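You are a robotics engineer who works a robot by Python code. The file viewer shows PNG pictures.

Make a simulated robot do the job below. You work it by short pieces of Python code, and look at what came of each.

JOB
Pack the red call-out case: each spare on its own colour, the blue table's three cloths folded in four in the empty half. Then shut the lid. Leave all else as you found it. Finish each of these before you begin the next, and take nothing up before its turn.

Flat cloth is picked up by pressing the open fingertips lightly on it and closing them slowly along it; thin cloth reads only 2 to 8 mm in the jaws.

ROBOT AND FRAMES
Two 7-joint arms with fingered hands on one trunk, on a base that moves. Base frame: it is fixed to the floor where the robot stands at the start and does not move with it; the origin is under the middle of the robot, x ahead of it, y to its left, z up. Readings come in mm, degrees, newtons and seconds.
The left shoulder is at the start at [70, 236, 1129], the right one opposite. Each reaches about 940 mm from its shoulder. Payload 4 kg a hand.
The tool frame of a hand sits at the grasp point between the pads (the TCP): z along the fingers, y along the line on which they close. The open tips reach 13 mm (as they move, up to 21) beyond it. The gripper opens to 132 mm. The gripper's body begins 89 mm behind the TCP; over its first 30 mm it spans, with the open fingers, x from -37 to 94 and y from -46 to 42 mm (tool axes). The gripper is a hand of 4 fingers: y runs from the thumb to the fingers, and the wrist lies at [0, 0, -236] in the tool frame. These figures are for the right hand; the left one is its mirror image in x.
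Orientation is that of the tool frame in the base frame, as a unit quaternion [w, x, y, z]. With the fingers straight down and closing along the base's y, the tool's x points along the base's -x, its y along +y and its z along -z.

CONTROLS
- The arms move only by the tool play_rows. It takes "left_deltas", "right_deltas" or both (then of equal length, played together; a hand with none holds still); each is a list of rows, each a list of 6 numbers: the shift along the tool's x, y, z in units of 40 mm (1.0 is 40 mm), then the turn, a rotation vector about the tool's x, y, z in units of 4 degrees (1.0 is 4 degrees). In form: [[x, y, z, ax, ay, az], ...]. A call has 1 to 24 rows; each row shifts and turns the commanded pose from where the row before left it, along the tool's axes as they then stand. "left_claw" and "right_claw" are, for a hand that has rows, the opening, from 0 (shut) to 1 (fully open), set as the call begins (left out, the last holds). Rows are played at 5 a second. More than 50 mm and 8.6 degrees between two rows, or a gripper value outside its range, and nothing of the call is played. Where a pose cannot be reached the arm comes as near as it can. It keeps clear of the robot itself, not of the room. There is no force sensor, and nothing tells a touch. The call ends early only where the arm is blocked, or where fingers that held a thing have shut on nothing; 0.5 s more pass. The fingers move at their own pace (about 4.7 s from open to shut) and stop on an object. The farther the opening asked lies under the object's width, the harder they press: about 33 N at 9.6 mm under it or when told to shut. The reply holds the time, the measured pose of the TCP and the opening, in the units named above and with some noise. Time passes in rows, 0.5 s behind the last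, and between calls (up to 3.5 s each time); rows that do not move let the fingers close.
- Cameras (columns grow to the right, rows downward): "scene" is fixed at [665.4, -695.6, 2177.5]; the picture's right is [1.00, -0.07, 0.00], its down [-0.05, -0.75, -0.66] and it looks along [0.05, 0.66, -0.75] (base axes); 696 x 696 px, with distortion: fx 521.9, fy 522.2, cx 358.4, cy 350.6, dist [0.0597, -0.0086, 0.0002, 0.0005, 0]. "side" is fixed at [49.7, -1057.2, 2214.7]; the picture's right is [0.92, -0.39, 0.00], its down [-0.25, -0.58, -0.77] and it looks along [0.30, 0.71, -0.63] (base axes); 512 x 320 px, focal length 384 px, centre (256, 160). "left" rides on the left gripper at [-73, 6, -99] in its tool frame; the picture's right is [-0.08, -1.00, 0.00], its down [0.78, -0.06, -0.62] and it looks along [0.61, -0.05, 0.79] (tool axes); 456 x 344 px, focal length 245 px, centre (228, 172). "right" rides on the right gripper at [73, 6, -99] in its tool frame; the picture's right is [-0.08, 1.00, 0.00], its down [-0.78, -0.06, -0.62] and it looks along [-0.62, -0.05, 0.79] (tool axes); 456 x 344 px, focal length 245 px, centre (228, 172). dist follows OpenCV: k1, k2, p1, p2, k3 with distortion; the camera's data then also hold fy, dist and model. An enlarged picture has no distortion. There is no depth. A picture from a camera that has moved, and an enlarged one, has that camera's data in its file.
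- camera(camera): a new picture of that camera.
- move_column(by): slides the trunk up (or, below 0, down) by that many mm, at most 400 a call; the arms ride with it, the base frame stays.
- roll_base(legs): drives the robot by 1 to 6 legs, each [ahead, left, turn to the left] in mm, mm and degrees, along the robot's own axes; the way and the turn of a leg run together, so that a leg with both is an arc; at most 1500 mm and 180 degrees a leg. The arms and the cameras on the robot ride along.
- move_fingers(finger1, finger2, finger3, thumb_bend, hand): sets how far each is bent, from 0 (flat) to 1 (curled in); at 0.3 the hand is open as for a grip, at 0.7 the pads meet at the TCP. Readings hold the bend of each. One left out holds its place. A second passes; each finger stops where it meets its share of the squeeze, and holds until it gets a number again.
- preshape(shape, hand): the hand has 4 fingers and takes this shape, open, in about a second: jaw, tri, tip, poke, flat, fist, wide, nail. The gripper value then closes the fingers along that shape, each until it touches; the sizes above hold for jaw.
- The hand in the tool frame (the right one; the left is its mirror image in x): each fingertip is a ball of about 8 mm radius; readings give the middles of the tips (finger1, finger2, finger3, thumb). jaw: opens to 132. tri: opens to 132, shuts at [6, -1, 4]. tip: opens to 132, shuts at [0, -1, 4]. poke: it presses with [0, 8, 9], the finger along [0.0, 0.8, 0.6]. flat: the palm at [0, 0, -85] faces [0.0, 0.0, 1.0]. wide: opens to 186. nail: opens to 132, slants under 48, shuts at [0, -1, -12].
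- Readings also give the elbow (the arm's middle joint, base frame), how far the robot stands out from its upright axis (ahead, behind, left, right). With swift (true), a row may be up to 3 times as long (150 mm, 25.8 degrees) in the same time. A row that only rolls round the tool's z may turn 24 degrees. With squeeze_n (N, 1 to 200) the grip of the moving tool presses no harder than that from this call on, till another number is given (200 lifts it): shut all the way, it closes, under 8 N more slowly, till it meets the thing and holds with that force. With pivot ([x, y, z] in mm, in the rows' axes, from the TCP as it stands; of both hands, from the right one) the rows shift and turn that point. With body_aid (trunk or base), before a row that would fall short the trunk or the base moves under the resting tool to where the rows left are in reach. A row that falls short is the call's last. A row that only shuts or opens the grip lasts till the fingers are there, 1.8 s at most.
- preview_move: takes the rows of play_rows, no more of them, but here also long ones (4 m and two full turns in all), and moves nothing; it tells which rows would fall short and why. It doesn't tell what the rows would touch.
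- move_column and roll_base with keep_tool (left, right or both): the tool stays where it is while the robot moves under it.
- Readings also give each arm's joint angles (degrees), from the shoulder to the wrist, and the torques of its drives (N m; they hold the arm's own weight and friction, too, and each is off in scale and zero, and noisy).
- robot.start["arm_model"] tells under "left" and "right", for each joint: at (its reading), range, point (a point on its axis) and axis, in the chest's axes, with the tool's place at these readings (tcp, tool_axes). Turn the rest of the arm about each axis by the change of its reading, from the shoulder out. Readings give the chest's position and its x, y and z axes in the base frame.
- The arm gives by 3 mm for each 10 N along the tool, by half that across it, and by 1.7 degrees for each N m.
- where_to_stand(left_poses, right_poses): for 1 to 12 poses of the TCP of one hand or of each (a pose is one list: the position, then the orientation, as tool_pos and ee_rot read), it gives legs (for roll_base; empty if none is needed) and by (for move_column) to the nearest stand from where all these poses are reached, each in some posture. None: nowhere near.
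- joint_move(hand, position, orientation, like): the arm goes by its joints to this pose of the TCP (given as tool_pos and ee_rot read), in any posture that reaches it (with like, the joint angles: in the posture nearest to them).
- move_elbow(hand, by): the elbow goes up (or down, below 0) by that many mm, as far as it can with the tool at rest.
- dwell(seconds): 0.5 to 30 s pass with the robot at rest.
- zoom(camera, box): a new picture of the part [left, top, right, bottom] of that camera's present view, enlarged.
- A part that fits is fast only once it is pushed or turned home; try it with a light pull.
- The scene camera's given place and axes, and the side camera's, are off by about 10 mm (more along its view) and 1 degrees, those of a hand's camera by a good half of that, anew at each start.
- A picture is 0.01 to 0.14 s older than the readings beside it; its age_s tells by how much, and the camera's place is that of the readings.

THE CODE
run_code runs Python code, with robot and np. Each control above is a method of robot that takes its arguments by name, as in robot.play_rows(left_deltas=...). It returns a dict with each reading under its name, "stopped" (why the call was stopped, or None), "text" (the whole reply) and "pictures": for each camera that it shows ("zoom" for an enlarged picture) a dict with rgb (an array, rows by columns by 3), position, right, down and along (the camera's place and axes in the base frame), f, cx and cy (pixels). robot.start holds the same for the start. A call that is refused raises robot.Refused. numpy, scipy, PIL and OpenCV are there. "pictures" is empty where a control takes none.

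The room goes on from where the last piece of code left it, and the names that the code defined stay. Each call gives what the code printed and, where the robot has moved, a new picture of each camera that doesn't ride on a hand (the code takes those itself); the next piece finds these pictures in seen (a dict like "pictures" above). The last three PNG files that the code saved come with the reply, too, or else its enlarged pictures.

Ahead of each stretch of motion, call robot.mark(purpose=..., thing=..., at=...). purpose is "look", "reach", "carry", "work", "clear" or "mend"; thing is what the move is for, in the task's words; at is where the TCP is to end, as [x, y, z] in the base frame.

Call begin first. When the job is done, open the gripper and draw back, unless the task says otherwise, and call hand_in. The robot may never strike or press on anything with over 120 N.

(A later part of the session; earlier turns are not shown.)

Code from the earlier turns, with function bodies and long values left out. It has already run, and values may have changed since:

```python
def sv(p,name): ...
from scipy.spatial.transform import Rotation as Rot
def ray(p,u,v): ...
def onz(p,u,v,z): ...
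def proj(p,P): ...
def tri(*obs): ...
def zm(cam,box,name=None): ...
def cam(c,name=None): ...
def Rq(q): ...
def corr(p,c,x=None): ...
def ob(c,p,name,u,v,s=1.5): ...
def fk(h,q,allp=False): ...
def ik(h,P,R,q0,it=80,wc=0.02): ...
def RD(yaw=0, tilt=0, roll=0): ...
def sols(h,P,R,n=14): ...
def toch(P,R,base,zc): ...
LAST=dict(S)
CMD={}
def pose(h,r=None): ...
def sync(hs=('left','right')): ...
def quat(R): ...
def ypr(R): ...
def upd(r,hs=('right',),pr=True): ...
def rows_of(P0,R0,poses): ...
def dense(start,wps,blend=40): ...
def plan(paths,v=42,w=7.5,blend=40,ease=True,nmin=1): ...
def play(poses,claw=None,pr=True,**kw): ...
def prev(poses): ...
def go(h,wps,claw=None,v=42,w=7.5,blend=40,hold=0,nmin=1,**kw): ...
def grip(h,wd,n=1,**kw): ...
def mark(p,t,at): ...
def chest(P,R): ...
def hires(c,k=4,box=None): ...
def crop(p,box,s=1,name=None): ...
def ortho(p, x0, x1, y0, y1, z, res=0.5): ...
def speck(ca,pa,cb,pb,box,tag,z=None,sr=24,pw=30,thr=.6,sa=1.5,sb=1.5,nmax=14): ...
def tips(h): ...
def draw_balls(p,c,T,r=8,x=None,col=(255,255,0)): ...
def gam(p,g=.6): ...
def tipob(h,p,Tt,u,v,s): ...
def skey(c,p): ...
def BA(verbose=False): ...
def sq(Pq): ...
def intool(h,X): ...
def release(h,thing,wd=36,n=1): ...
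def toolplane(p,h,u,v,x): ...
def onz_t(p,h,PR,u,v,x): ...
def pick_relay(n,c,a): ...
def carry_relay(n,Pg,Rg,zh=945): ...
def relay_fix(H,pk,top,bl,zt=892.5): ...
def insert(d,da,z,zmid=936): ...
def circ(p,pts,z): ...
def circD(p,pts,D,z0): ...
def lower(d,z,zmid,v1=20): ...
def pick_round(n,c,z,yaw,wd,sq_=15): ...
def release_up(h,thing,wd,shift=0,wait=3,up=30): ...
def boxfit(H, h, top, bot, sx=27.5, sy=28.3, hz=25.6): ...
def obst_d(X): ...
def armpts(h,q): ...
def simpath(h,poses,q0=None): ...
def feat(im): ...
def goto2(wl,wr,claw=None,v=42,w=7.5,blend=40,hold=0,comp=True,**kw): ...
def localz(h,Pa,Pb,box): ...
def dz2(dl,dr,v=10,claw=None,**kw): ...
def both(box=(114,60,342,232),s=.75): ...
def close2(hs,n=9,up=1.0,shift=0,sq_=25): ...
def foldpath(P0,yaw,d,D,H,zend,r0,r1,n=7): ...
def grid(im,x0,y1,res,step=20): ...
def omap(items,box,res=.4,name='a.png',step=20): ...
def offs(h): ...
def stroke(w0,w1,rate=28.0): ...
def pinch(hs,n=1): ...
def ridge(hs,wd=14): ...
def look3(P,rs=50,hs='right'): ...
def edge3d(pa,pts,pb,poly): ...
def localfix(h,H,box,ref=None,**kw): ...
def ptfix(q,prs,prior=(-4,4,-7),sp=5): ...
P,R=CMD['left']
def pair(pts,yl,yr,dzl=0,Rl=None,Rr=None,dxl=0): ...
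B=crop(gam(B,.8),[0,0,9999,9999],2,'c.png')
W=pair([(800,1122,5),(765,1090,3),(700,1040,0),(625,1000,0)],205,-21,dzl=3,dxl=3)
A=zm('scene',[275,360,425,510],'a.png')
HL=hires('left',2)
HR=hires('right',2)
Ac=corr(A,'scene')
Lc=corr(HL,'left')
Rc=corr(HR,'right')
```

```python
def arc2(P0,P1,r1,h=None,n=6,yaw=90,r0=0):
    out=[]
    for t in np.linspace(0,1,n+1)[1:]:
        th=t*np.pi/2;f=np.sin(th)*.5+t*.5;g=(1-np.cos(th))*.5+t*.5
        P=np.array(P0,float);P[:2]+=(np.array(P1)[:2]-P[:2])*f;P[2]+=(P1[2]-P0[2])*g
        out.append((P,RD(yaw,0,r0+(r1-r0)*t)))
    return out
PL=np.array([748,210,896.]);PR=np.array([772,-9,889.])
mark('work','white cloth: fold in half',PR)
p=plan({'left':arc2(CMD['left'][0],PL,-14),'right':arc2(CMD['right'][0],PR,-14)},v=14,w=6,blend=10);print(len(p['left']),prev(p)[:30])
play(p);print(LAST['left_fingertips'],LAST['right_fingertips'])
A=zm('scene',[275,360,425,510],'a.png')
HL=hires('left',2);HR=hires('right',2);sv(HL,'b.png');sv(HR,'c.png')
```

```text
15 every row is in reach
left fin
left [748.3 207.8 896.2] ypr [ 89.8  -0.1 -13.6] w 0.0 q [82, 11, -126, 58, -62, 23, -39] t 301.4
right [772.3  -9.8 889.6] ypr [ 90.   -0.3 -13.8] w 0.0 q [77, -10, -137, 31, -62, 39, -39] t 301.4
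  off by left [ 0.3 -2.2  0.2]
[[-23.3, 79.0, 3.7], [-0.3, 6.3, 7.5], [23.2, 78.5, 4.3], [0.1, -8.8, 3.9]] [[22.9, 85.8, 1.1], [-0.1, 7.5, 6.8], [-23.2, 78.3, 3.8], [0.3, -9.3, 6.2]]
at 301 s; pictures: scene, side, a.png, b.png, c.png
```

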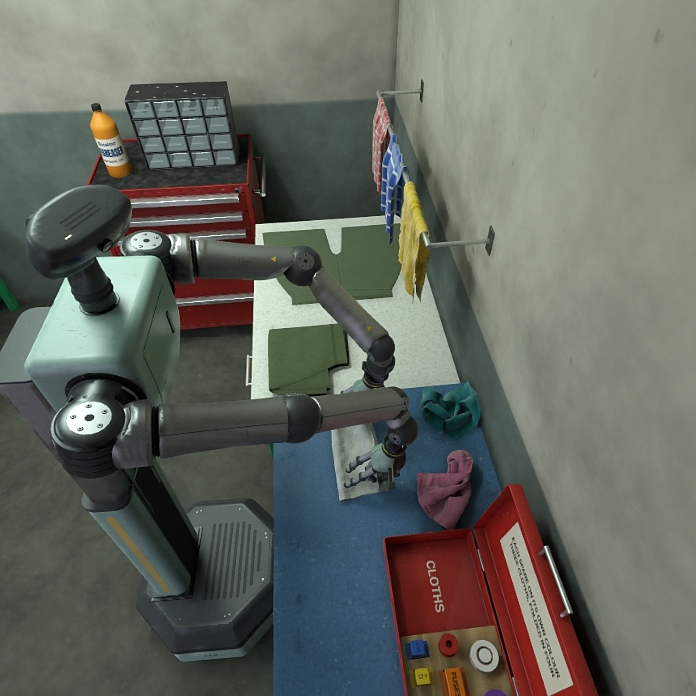

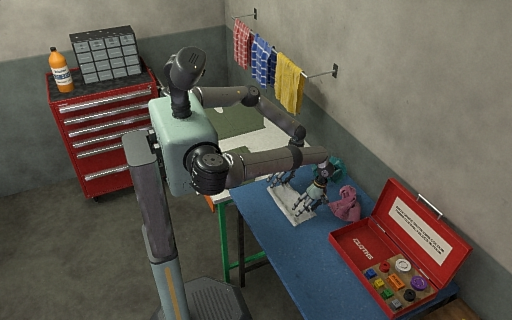

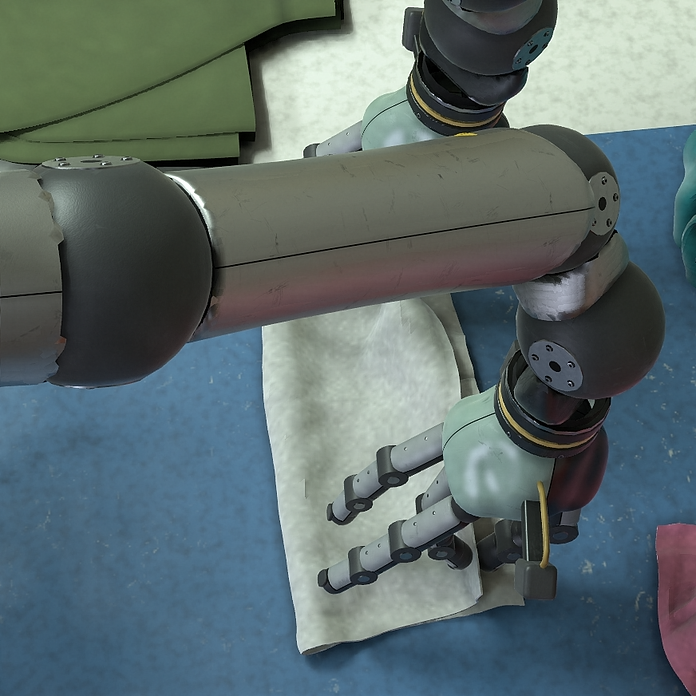

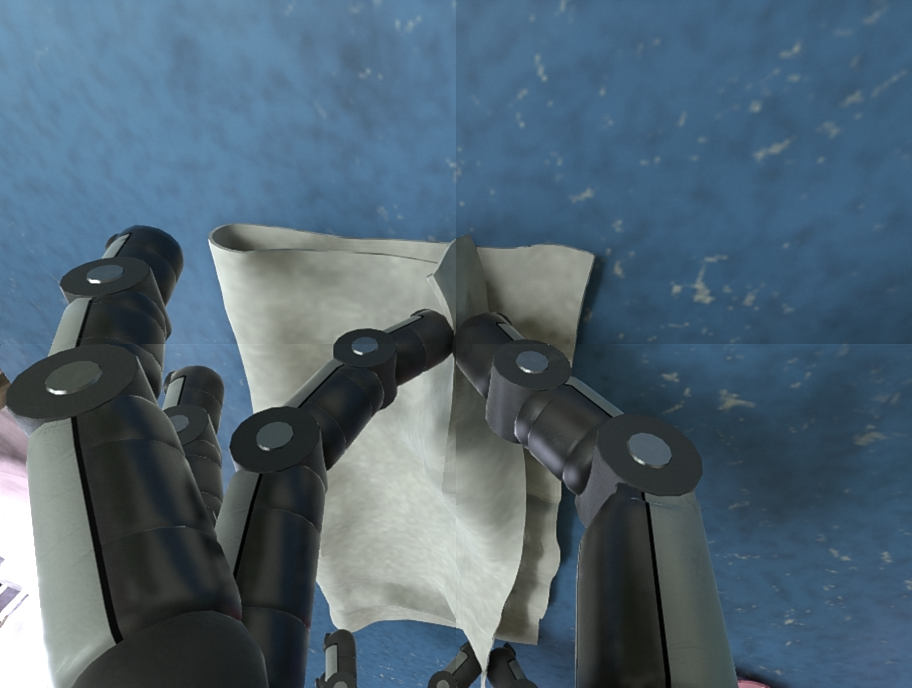

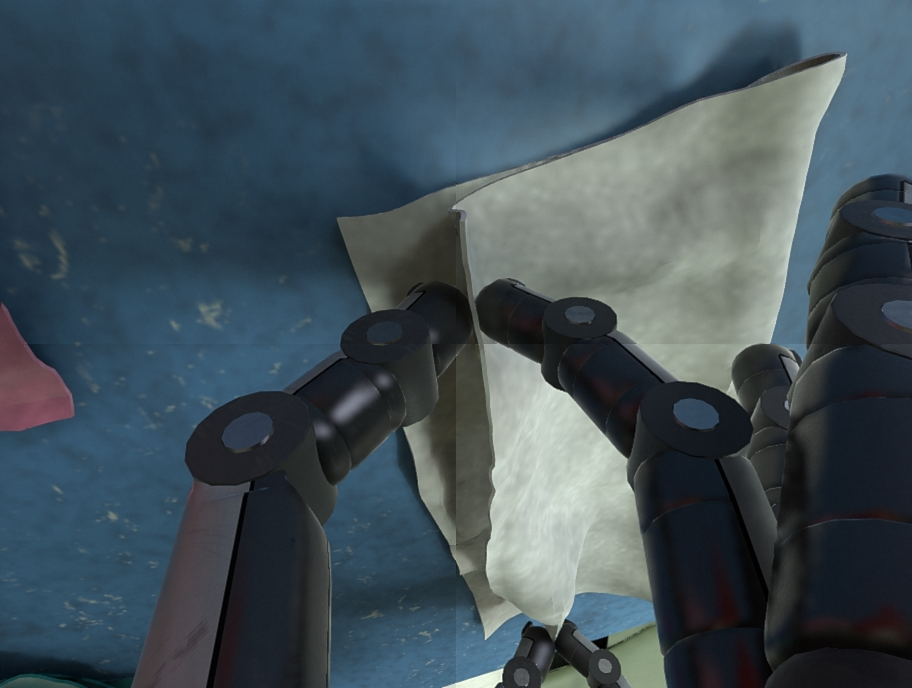

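```python
Ac=corr(A,'scene');Lc=corr(HL,'left');Rc=corr(HR,'right')
a,b=onz(Lc,209,240,868),onz(Lc,594,255,865);print('left',a,b,np.linalg.norm(a-b))
a,b=onz(Rc,845,55,863),onz(Rc,337,218,860);print('right',a,b,np.linalg.norm(a-b))
print(tri((Ac,301,653),(Rc,845,55)),tri((Ac,524,604),(Rc,337,218)),tri((Ac,481,594),(Rc,462,210)))
```

```text
left [653.9 212.1 868. ] [781.1 228.7 865. ] 128.3849956319469
right [659.8 -52.6 863. ] [799.  -30.6 860. ] 140.9927760540019
(array([669. , -55.6, 870.7]), [1.3, 1.3]) (array([800.1, -32. , 862.2]), [1.3, 1.3]) (array([773.9, -43.8, 899.9]), [0.2, 0.2])
at 301 s; pictures: none, as the robot has not moved
```

```python
R14=RD(90,0,-14)
play(plan({'left':[(np.array([738,208,884.]),R14)],'right':[(np.array([775,-9,881.]),R14)]},v=5))
mark('clear','white cloth',(790,-9,950))
Lp,Rp=CMD['left'][0],CMD['right'][0]
seq=[(0,0),(0,0),(0,0),(0,0),(1,2),(4,8),(8,20),(10,38),(10,58),(10,70)]
play({'left':[(Lp+[dx*0,0,dz],RD(90,0,-14+dz/5)) for dx,dz in seq],'right':[(Rp+[dx,0,dz],RD(90,0,-14+dz/5)) for dx,dz in seq]},{'left':46,'right':46})
A=zm('scene',[275,360,425,510],'a.png')
HL=hires('left',2);HR=hires('right',2);sv(HL,'b.png');sv(HR,'c.png')
```

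```text
left [738.3 205.7 884.2] ypr [ 89.8  -0.1 -13.6] w 0.0 q [81, 12, -126, 59, -61, 21, -38] t 302.7
right [774.6 -10.7 880.7] ypr [ 90.1  -0.5 -13.8] w 0.0 q [75, -12, -142, 27, -60, 43, -39] t 302.7
  off by left [ 0.3 -2.3  0.2]
left [738.  206.2 954. ] ypr [89.7 -0.3  0.2] w 46.2 q [90, 25, -120, 88, -59, 0, -26] t 306.6
right [784.1 -10.7 951.1] ypr [89.8 -0.4 -0.1] w 46.0 q [87, 7, -119, 67, -62, 8, -28] t 306.6
at 307 s; pictures: scene, side, a.png, b.png, c.png
```

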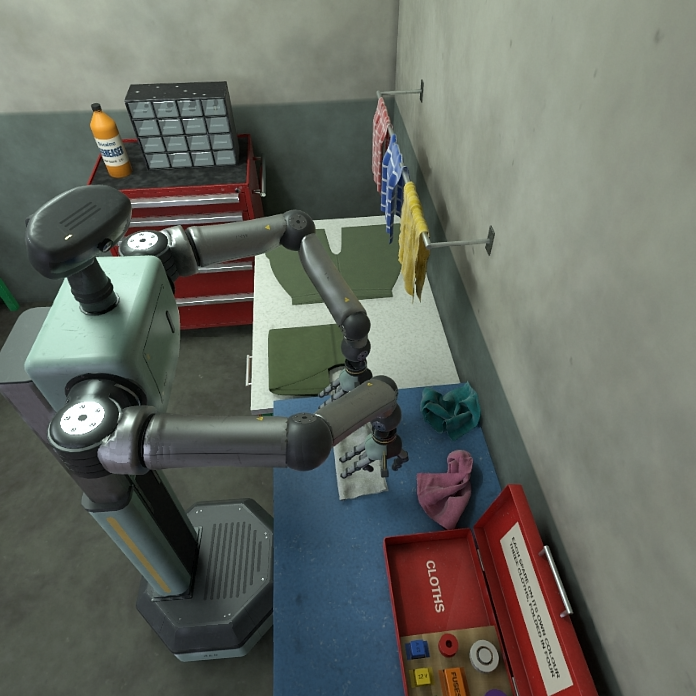

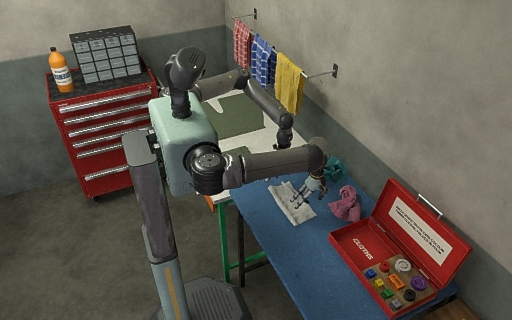

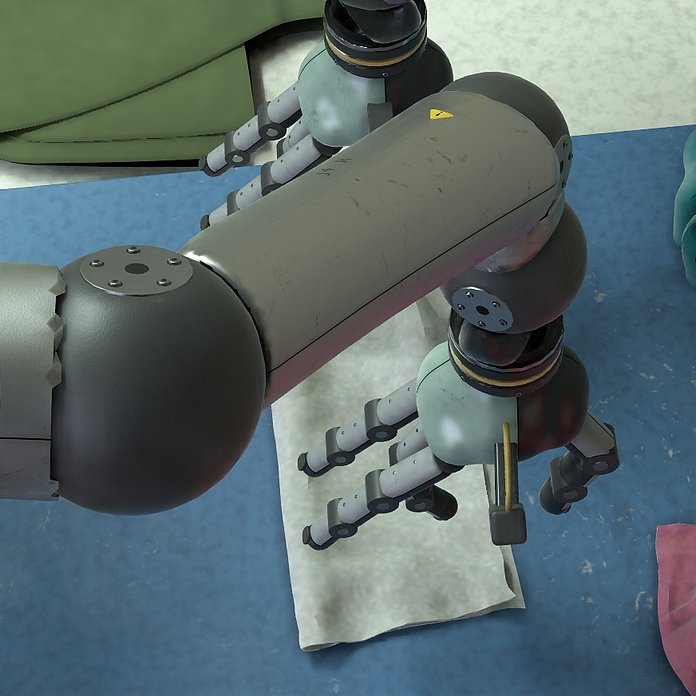

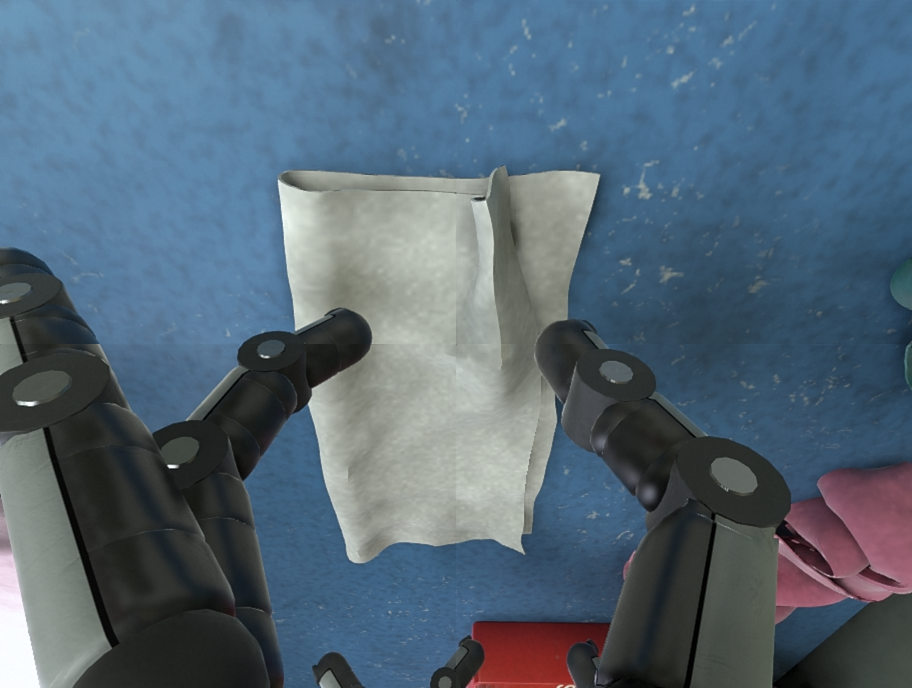

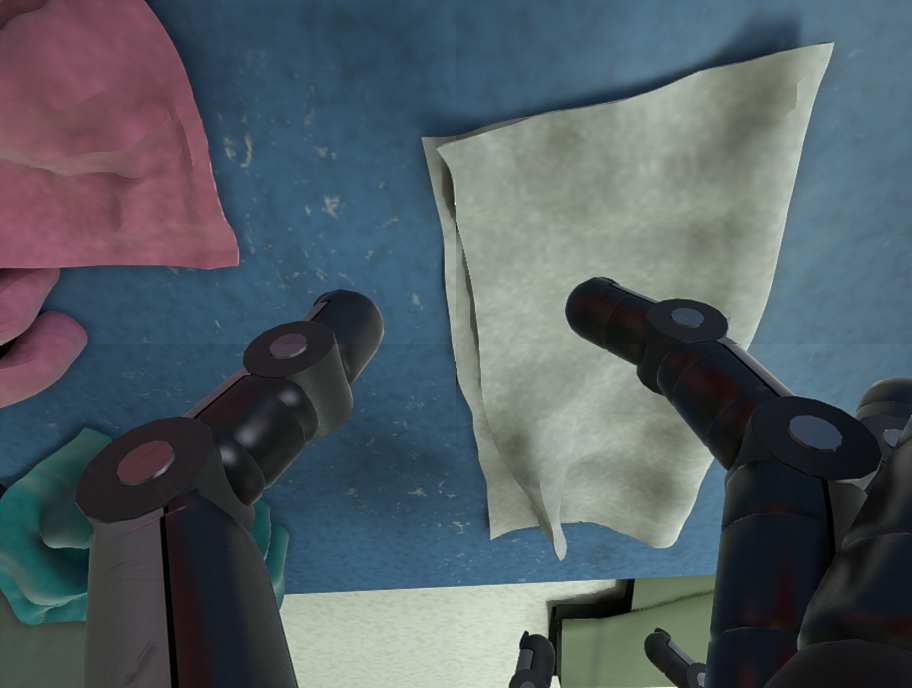

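```python
ZL=zm('left',[205,70,305,145]);ZL=crop(ZL,[0,0,9999,9999],2,'a.png')
ZR=zm('right',[230,215,330,290]);ZR=crop(ZR,[0,0,9999,9999],2,'b.png')
Lc=corr(HL,'left');Rc=corr(HR,'right')
u,v=proj(corr(cam('side'),'side'),(750,210,870));print(u,v)
ZS=zm('side',[u-24,v-15,u+24,v+15]);ZS=crop(ZS,[0,0,9999,9999],2,'c.png')
```

```text
284.20574490772384 184.8011798963547
at 307 s; pictures: a.png, b.png, c.png
```

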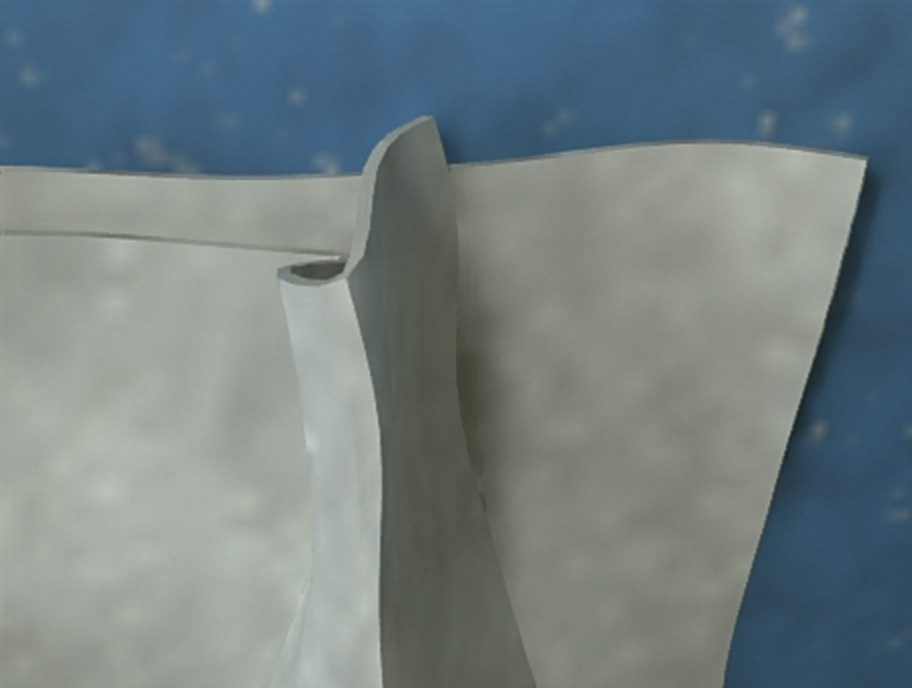

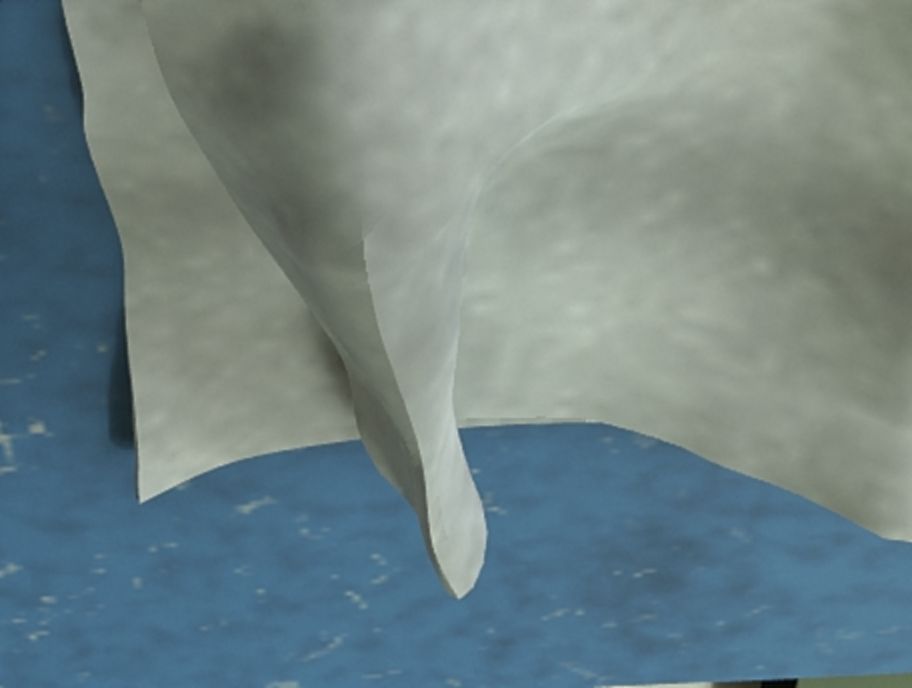

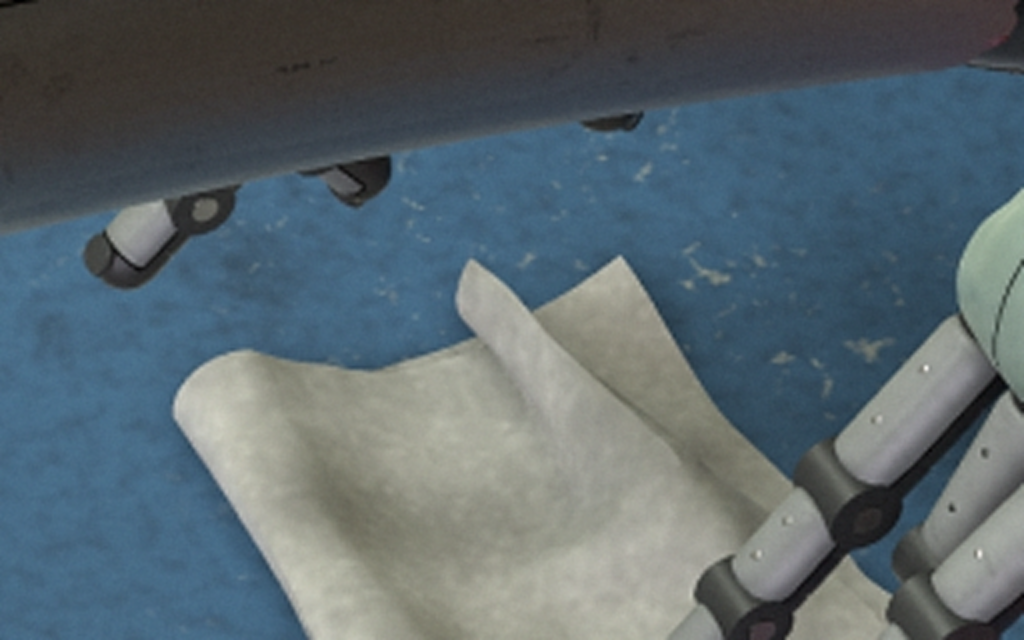

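```python
Ac=corr(A,'scene');Lc=corr(HL,'left');Rc=corr(HR,'right')
pr=[onz(Rc,*q) for q in [(833,43,868),(422,137,861),(490,540,865),(672,547,868)]];print('right cam',pr,np.mean(pr,0))
pl=[onz(Lc,*q) for q in [(355,562,873),(533,534,866),(599,174,868),(279,176,873)]];print('left cam',pl,np.mean(pl,0))
print([tri((Rc,*a),(Lc,*b)) for a,b in [((833,43),(355,562)),((422,137),(533,534)),((490,540),(599,174)),((672,547),(279,176))]])
for yw in (5,185):
    p=plan({'right':[(np.array([722,90,930.]),RD(yw,0,-1.5))]});o=simpath('right',p['right']);print(yw,np.round(o[-1][0]),o[-1][1:],prev(p)[:25])
print(LAST['stands out'],LAST['trunk travel left (down, up)'],LAST['robot x, y, heading'],LAST['right_bend'])
```

```text
right cam [array([665.9, -51.4, 868. ]), array([799.4, -31.9, 861. ]), array([785.9, 236.6, 865. ]), array([661.1, 248.3, 868. ])] [728.1 100.4 865.5]
left cam [array([679.7, -63.6, 873. ]), array([807.8, -28.7, 866. ]), array([792.8, 229.3, 868. ]), array([670. , 222.7, 873. ])] [737.6  89.9 870. ]
[(array([678.2, -53.3, 880.6]), [3.7, 3.7]), (array([803.8, -31.9, 863.8]), [4.7, 4.7]), (array([788.8, 229.8, 870. ]), [3.2, 3.2]), (array([671. , 225. , 880.4]), [1.5, 1.5])]
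5 [  75.    1. -103.   66.  -71.   -8.   59.] (np.float64(3.2610291092277625e-13), np.float64(13.087257033010403)) every row is in reach
rig
185 [  82.   -4. -115.   66.  -65.    1. -113.] (np.float64(4.1877038642365194e-13), np.float64(18.619816319905382)) every row is in reach
rig
[660.0, 290.0, 440.0, 340.0] [-907.0, 33.0] [193.7, 59.6, -0.8] [0.02, 0.56, 0.0, 0.56]
at 307 s; pictures: scene, side
```

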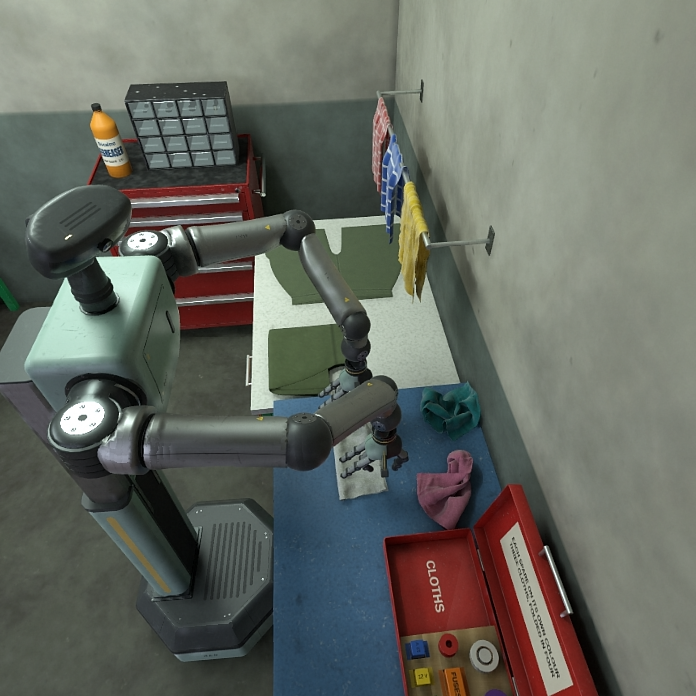

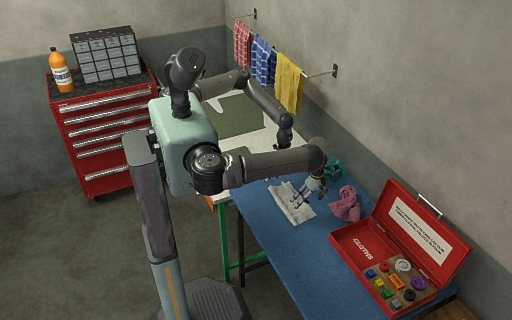

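```python
mark('reach','white cloth: middle of the strip',(730,93,871))
p=plan({'left':[(np.array([690,320,1090.]),RD(90,0,0))],'right':[(np.array([730,93,935.]),RD(5,0,-1.5))]},v=30,w=8);print(prev(p)[:25])
play(p)
HR=hires('right',2);sv(HR,'c.png');A=zm('scene',[290,380,420,510],'a.png');HL=hires('left',2);sv(HL,'b.png')
print(LAST['right_fingertips'])
```

```text
every row is in reach
lef
left [ 690.   319.4 1090.1] ypr [89.7 -0.3  0.3] w 46.2 q [108, 48, -119, 111, -71, 6, -28] t 309.5
right [729.3  92.2 934. ] ypr [ 4.9 -0.1 -1.3] w 46.0 q [74, 0, -100, 64, -73, -9, 58] t 309.5
[[23.5, 102.5, -12.7], [-0.5, 30.7, 5.6], [-23.0, 103.5, -12.2], [0.2, -33.3, 3.9]]
at 310 s; pictures: scene, side, c.png, a.png, b.png
```

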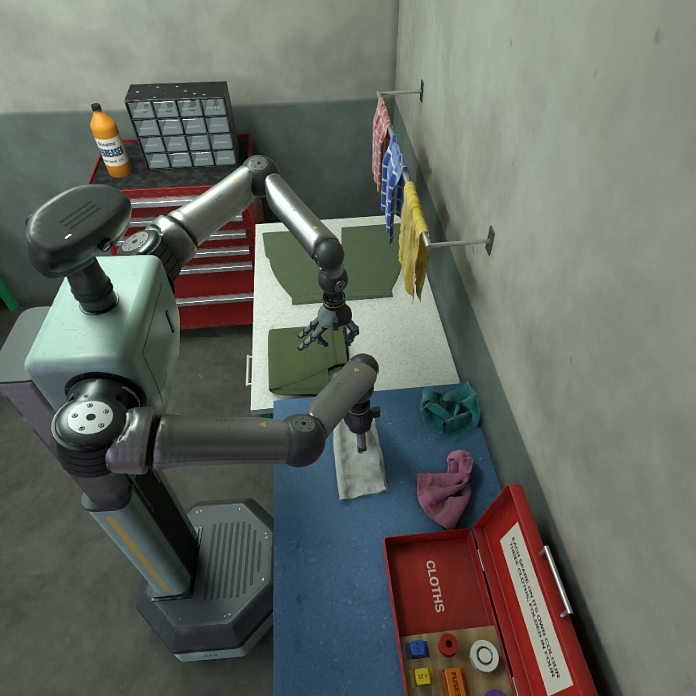

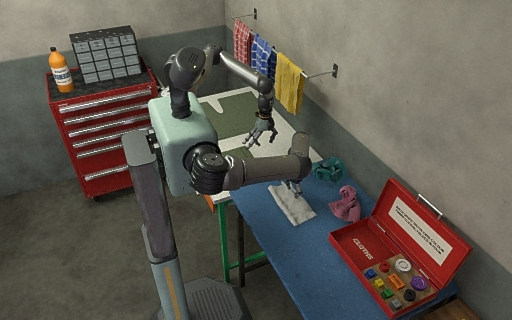

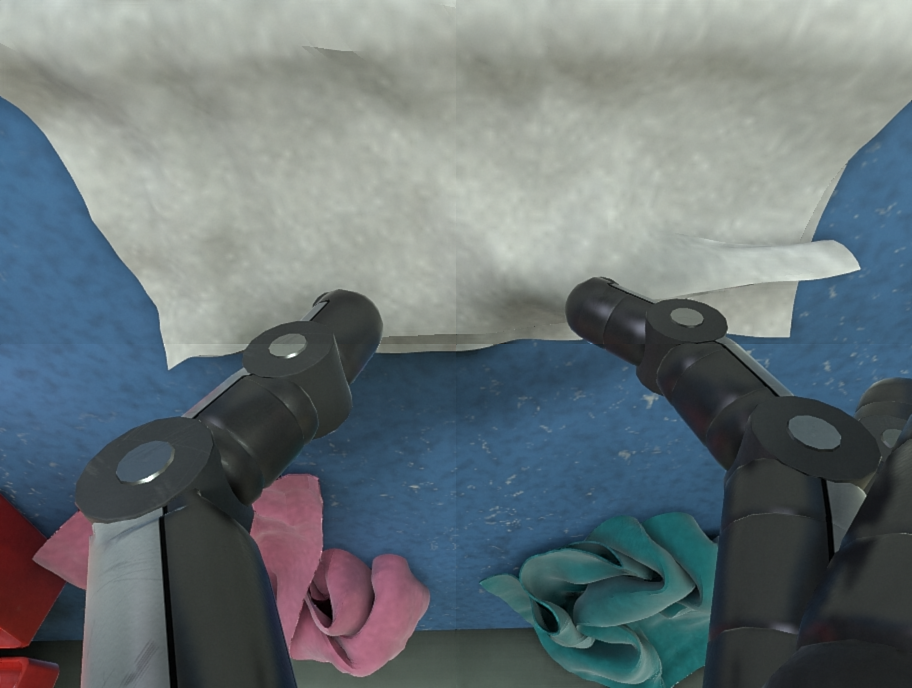

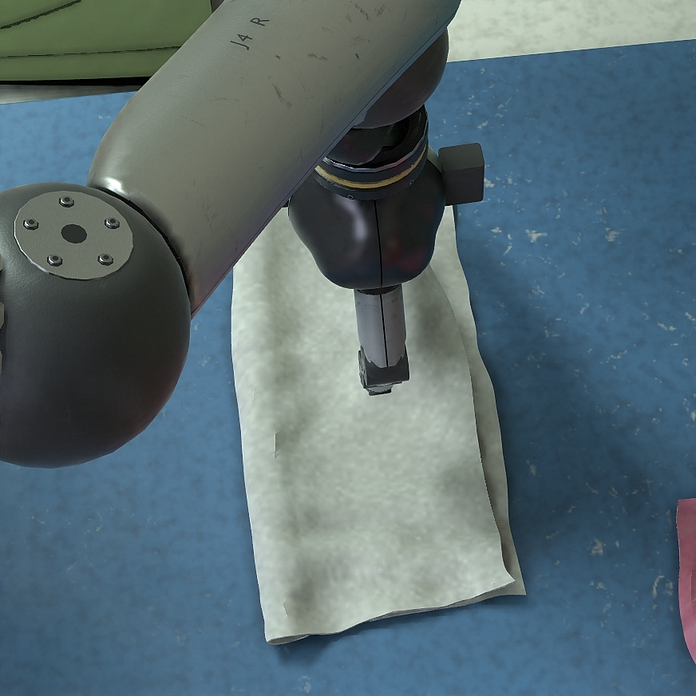

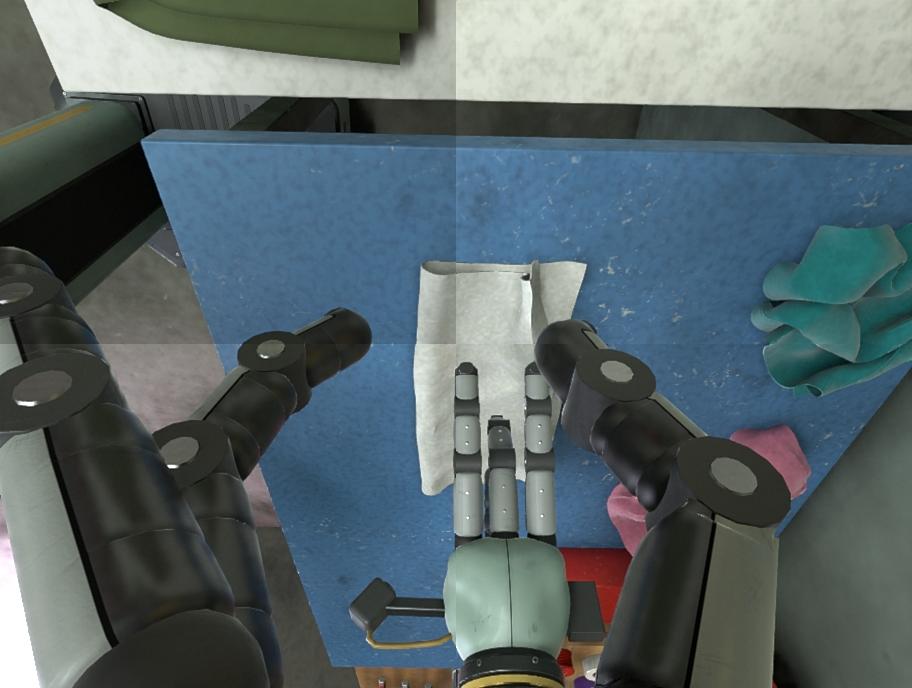

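```python
Ac=corr(A,'scene');Lc=corr(HL,'left');Rc=corr(HR,'right')
print('open edge',[onz(Rc,*q) for q in [(169,369,862),(456,350,860),(790,337,864)]])
print('ends',[onz(Rc,*q) for q in [(91,217,861),(847,162,861),(40,130,864),(890,120,864)]])
print('scene fold',[onz(Ac,*q) for q in [(266,638,868),(250,500,866),(233,360,866),(232,290,866)]],'open',[onz(Ac,*q) for q in [(525,595,862),(497,400,860),(455,240,860)]])
print(tips('right'))
```

```text
open edge [array([805.3, -42.6, 862. ]), array([796.3,  88.4, 860. ]), array([786.3, 233.6, 864. ])]
ends [array([732.3, -45.4, 861. ]), array([712.3, 223.3, 861. ]), array([701.4, -45.9, 864. ]), array([698. , 228.2, 864. ])]
scene fold [array([669., -51., 868.]), array([664.9,  27.4, 866. ]), array([660., 112., 866.]), array([661.5, 156.5, 866. ])] open [array([801.3, -35.1, 862. ]), array([799.7,  79.7, 860. ]), array([787.5, 183.5, 860. ])]
[[697.1 192.  949. ]
 [727.1 122.9 929.1]
 [743.4 197.  948.5]
 [731.9  59.1 929.4]]
at 310 s; pictures: none, as the robot has not moved
```

```python
Rp=RD(4,0,-1.6)
go('right',[(np.array([730.5,92.5,878.]),Rp)],v=16)
print(offs('right'),LAST['right_joint torques'])
dz2(None,-4,v=4);dz2(None,-3,v=3)
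```

```text
right [731.   90.1 877.4] ypr [ 3.9 -0.1 -1.5] w 46.0 q [69, -2, -103, 55, -67, -9, 52] t 311.7
  off by right [ 0.5 -2.4 -0.6]
[ 0.5 -2.4 -0.6] [23.89, -2.61, 7.21, 1.01, 0.27, 0.22, 0.05]
right cmd [730.5  92.5 874. ] err [ 0.1 -1.9  0.2] tq [22.96, -2.71, 7.21, 1.03, 0.29, 0.13, 0.05] tips z [-12.7   5.6 -12.2   3.9]
right cmd [730.5  92.5 871. ] err [-0.2 -1.6  1.4] tq [21.79, -2.85, 6.33, 0.84, 0.27, 0.22, 0.04] tips z [-12.7   5.6 -12.2   3.9]
at 313 s; pictures: scene, side
```

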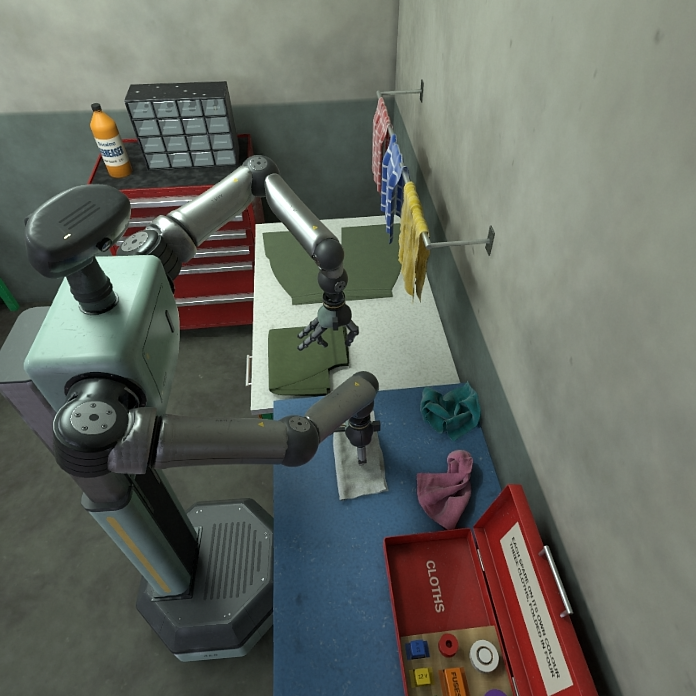

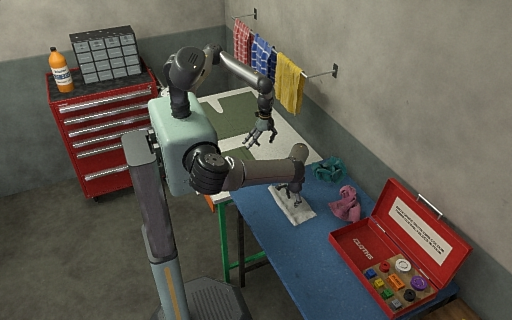

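```python
mark('work','white cloth: pinch the fold line',(730,91,871))
P,Rq=CMD['right'];play({'right':[(P-[0,0,.8],Rq)]*2},{'right':14},squeeze_n=12);print(offs('right'),LAST['right_fingertips'],LAST['right_joint torques'])
HR=hires('right',2);sv(HR,'c.png');A=zm('scene',[290,380,420,510],'a.png');B=zm('left',[190,120,310,260]);B=crop(B,[0,0,9999,9999],2,'b.png')
```

```text
Traceback (most recent call last):
  File "code151", line 2, in <module>
    P,Rq=CMD['right'];play({'right':[(P-[0,0,.8],Rq)]*2},{'right':14},squeeze_n=12);print(offs('right'),LAST['right_fingertips'],LAST['right_joint torques'])
                      ~~~~^^^^^^^^^^^^^^^^^^^^^^^^^^^^^^^^^^^^^^^^^^^^^^^^^^^^^^^^^
  File "code12", line 63, in play
    r=robot.play_rows(**args,**kw); upd(r,hs,pr and b==n)
                                    ~~~^^^^^^^^^^^^^^^^^^
  File "code12", line 18, in upd
    P,R=pose(h); print(h,P,'ypr',ypr(R),'w',LAST[h+'_width'],'q',np.round(LAST[h+'_joint angles']).astype(int).tolist(),'t',LAST['time'])
        ~~~~^^^
  File "code12", line 6, in pose
    return np.array(r[h+'_tool_pos'],float),Rq(r[h+'_ee_rot'])
                                            ~~^^^^^^^^^^^^^^^^
TypeError: 'numpy.ndarray' object is not callable
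at 315 s; pictures: scene, side
```

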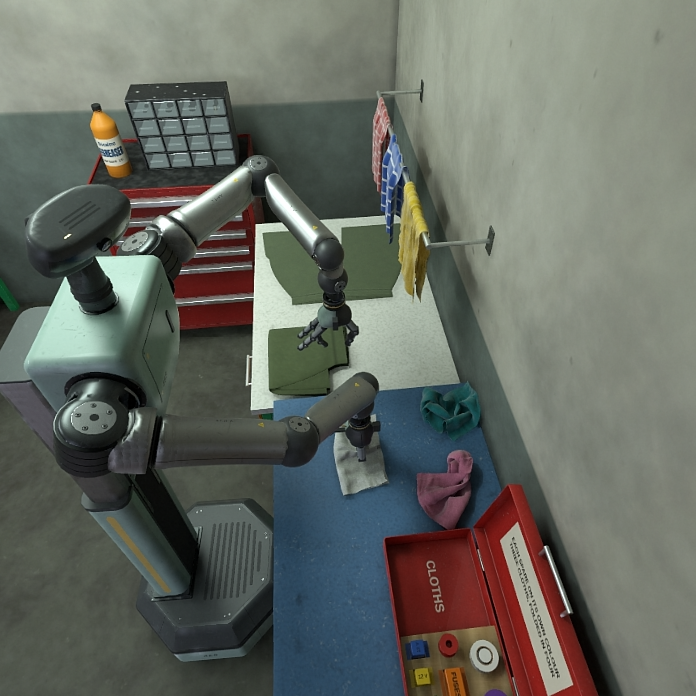

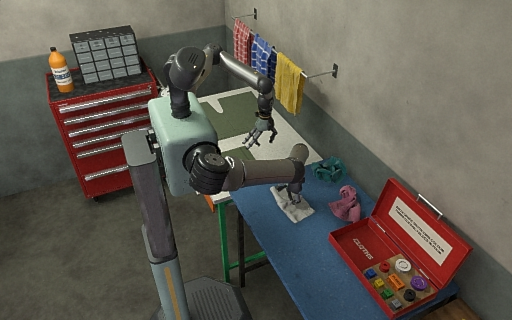

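```python
CMD['right']=(P-[0,0,.8],Rq)
def Rq(q): return Rot.from_quat([q[1],q[2],q[3],q[0]]).as_matrix()
print(pose('right')[0],ypr(pose('right')[1]),offs('right'),LAST['right_width'],LAST['right_fingertips'],LAST['right_joint torques'])
HR=hires('right',2);sv(HR,'c.png');A=zm('scene',[320,410,410,500],'a.png');B=zm('left',[190,120,310,260]);B=crop(B,[0,0,9999,9999],2,'b.png')
```

```text
[730.6  91.2 870.8] [ 3.9 -0.1 -1.3] [ 0.1 -1.3  0.6] 12.8 [[22.8, 89.7, -2.4], [-0.3, 5.1, 1.5], [-23.3, 89.1, -2.2], [-0.2, -13.4, 1.5]] [22.98, -2.3, 7.0, 1.04, 0.12, 0.18, 0.08]
at 315 s; pictures: c.png, a.png, b.png
```

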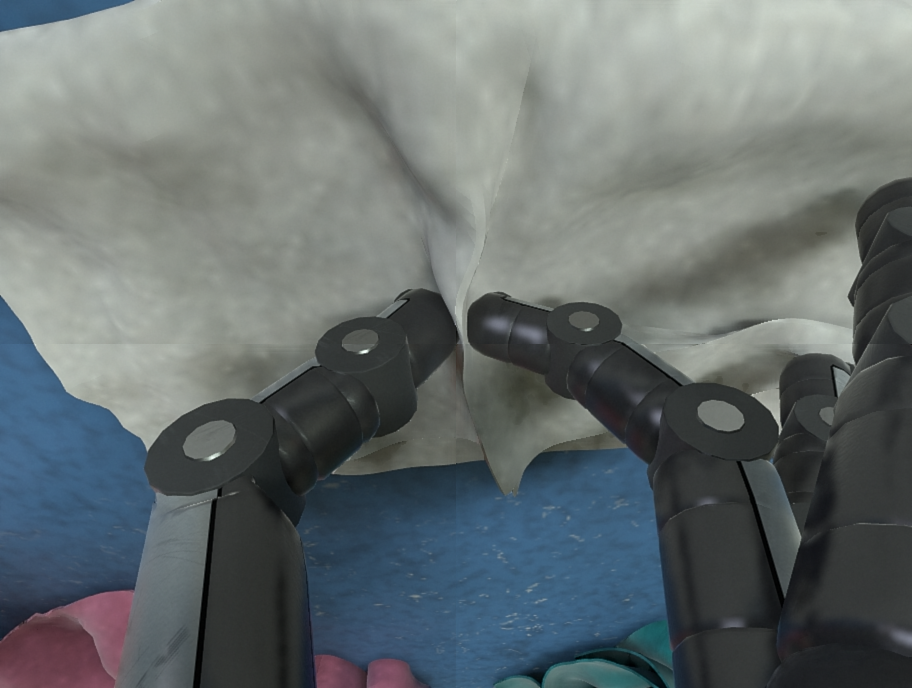

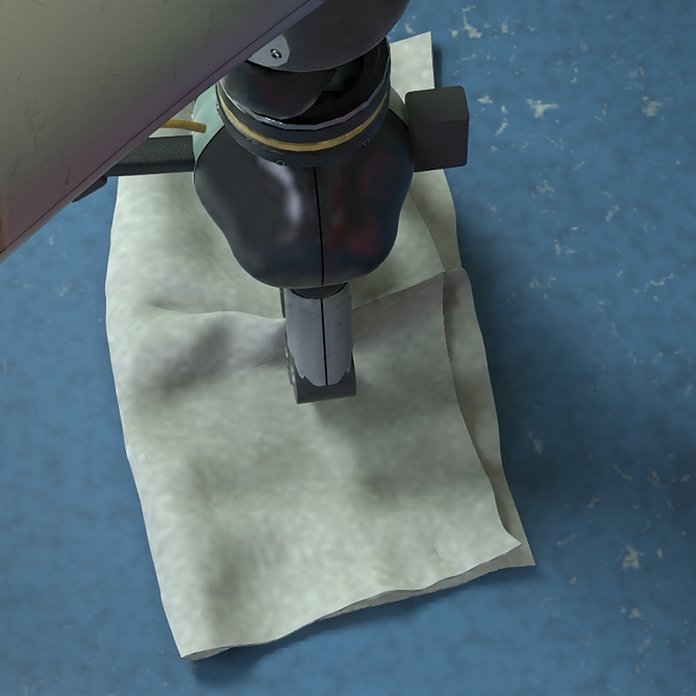

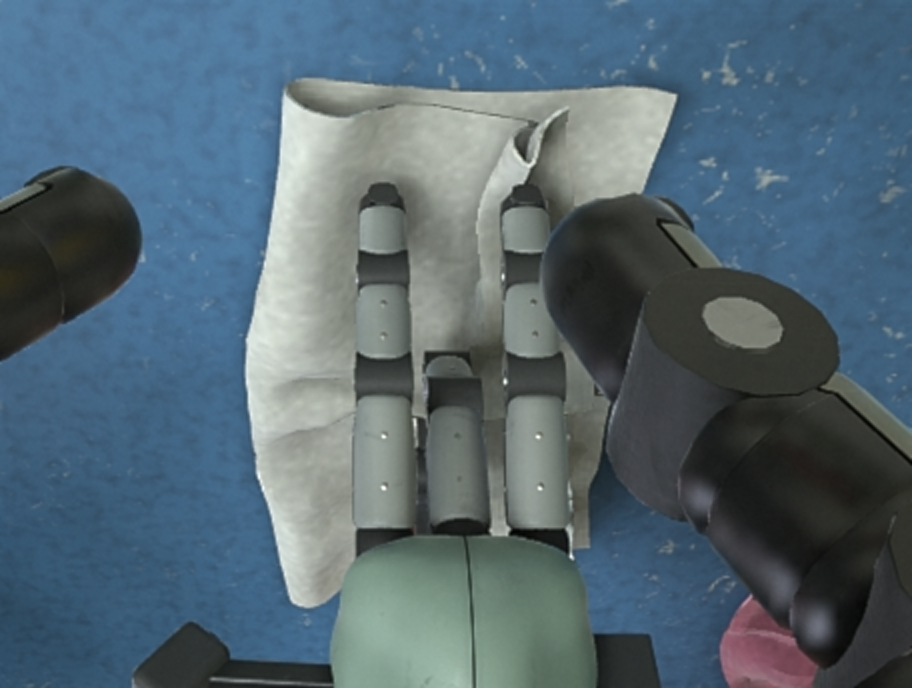

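```python
grip('right',0,2,squeeze_n=12);print(LAST['right_fingertips'])
mark('work','white cloth: lift by the fold line to fold it in four',(730,91,1040))
P0,R0=CMD['right']
play({'right':[(P0+[0,0,d],R0) for d in (3,8,15,24,35,48,62,76,90)]});print(LAST['right_fingertips'])
HR=hires('right',2);sv(HR,'c.png');A=zm('scene',[310,390,420,500],'a.png');B=zm('side',[255,170,335,220]);B=crop(B,[0,0,9999,9999],2,'b.png')
```

```text
right [730.7  91.2 871.1] ypr [ 3.9 -0.1 -1.3] w 9.2 q [69, -3, -103, 53, -67, -9, 52] t 315.9
[[22.1, 79.2, 2.1], [-0.5, 5.6, 2.4], [-23.2, 78.4, 3.4], [0.1, -11.8, 2.8]]
right [729.9  91.6 959.6] ypr [ 3.9 -0.1 -1.3] w 8.6 q [78, 1, -100, 67, -74, -7, 62] t 318.2
[[22.9, 78.0, 3.3], [-0.5, 5.6, 2.4], [-22.8, 78.5, 4.2], [0.1, -11.8, 2.8]]
at 318 s; pictures: scene, side, c.png, a.png, b.png
```

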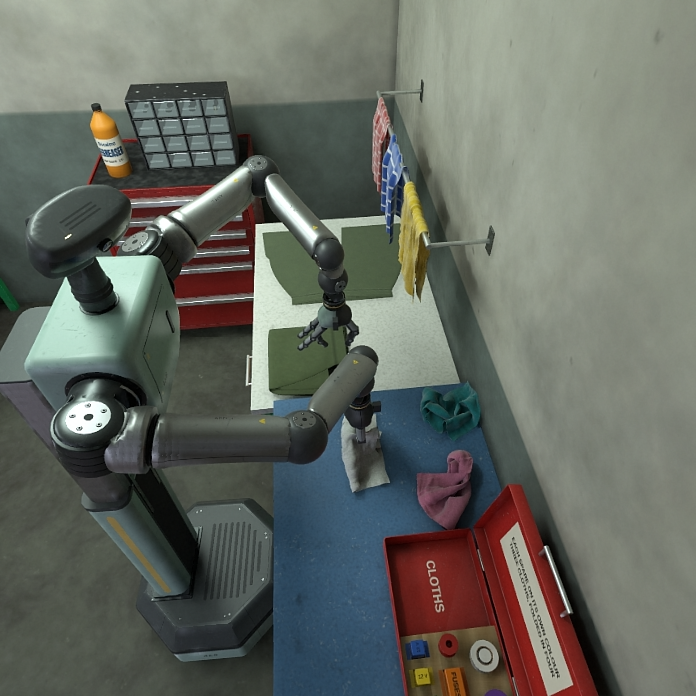

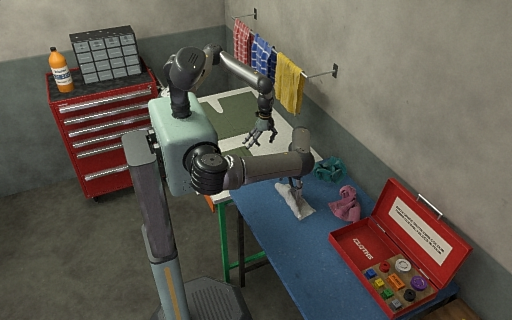

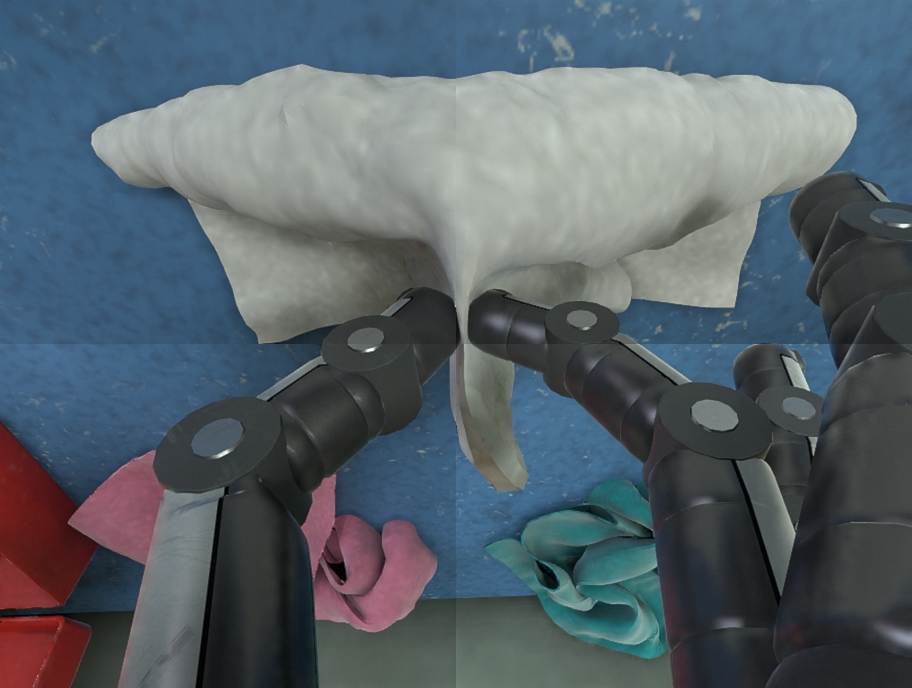

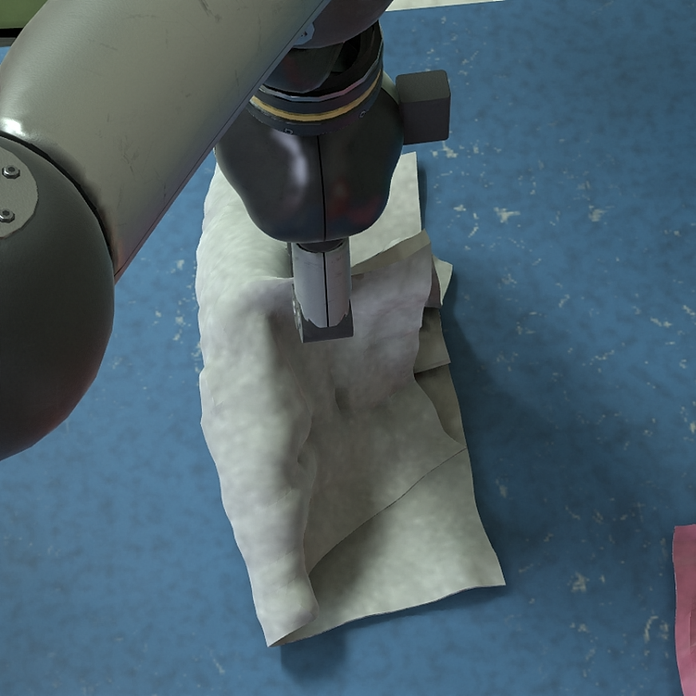

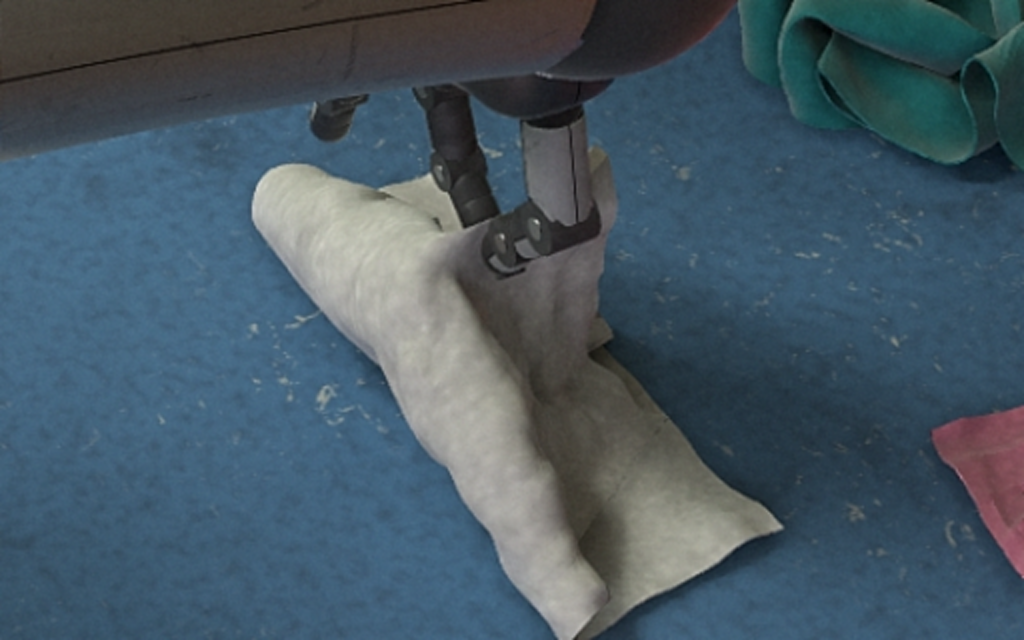

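```python
for al in (50,65,80):
    d=np.array([np.cos(np.radians(al)),np.sin(np.radians(al)),0]);Pr=np.array([715,70,990.])
    Pm=Pr+d*50+[0,0,12];Rl=RD(al+180,60);pre=Pm-Rl[:,2]*70
    p=plan({'left':[(CMD['left'][0]*.5+pre*.5,RD((90+al+180)/2,20)),(pre,Rl),(Pm,Rl)]});o=simpath('left',p['left'])
    p2=plan({'right':[(Pr,RD(al,15))]});o2=simpath('right',p2['right'])
    print(al,np.round(o[-1][0]),min(x[2] for x in o),prev(p)[:25],np.round(o2[-1][0]))
```

```text
50 [  78.   10. -133.   37.  -28.   85.  114.] 0.0 left hand would fall shor [  84.   17. -106.   95.  -59.  -14.   24.]
65 [  71.   25. -100.   52.  -59.   57.   98.] 7.089722270491507 every row is in reach
lef [  83.   18. -106.   93.  -58.   -9.    7.]
80 [ 59.  40. -82.  76. -49.  36. 115.] 8.26066474011435 every row is in reach
lef [  84.   18. -106.   91.  -57.   -4.  -10.]
at 318 s; pictures: scene, side
```

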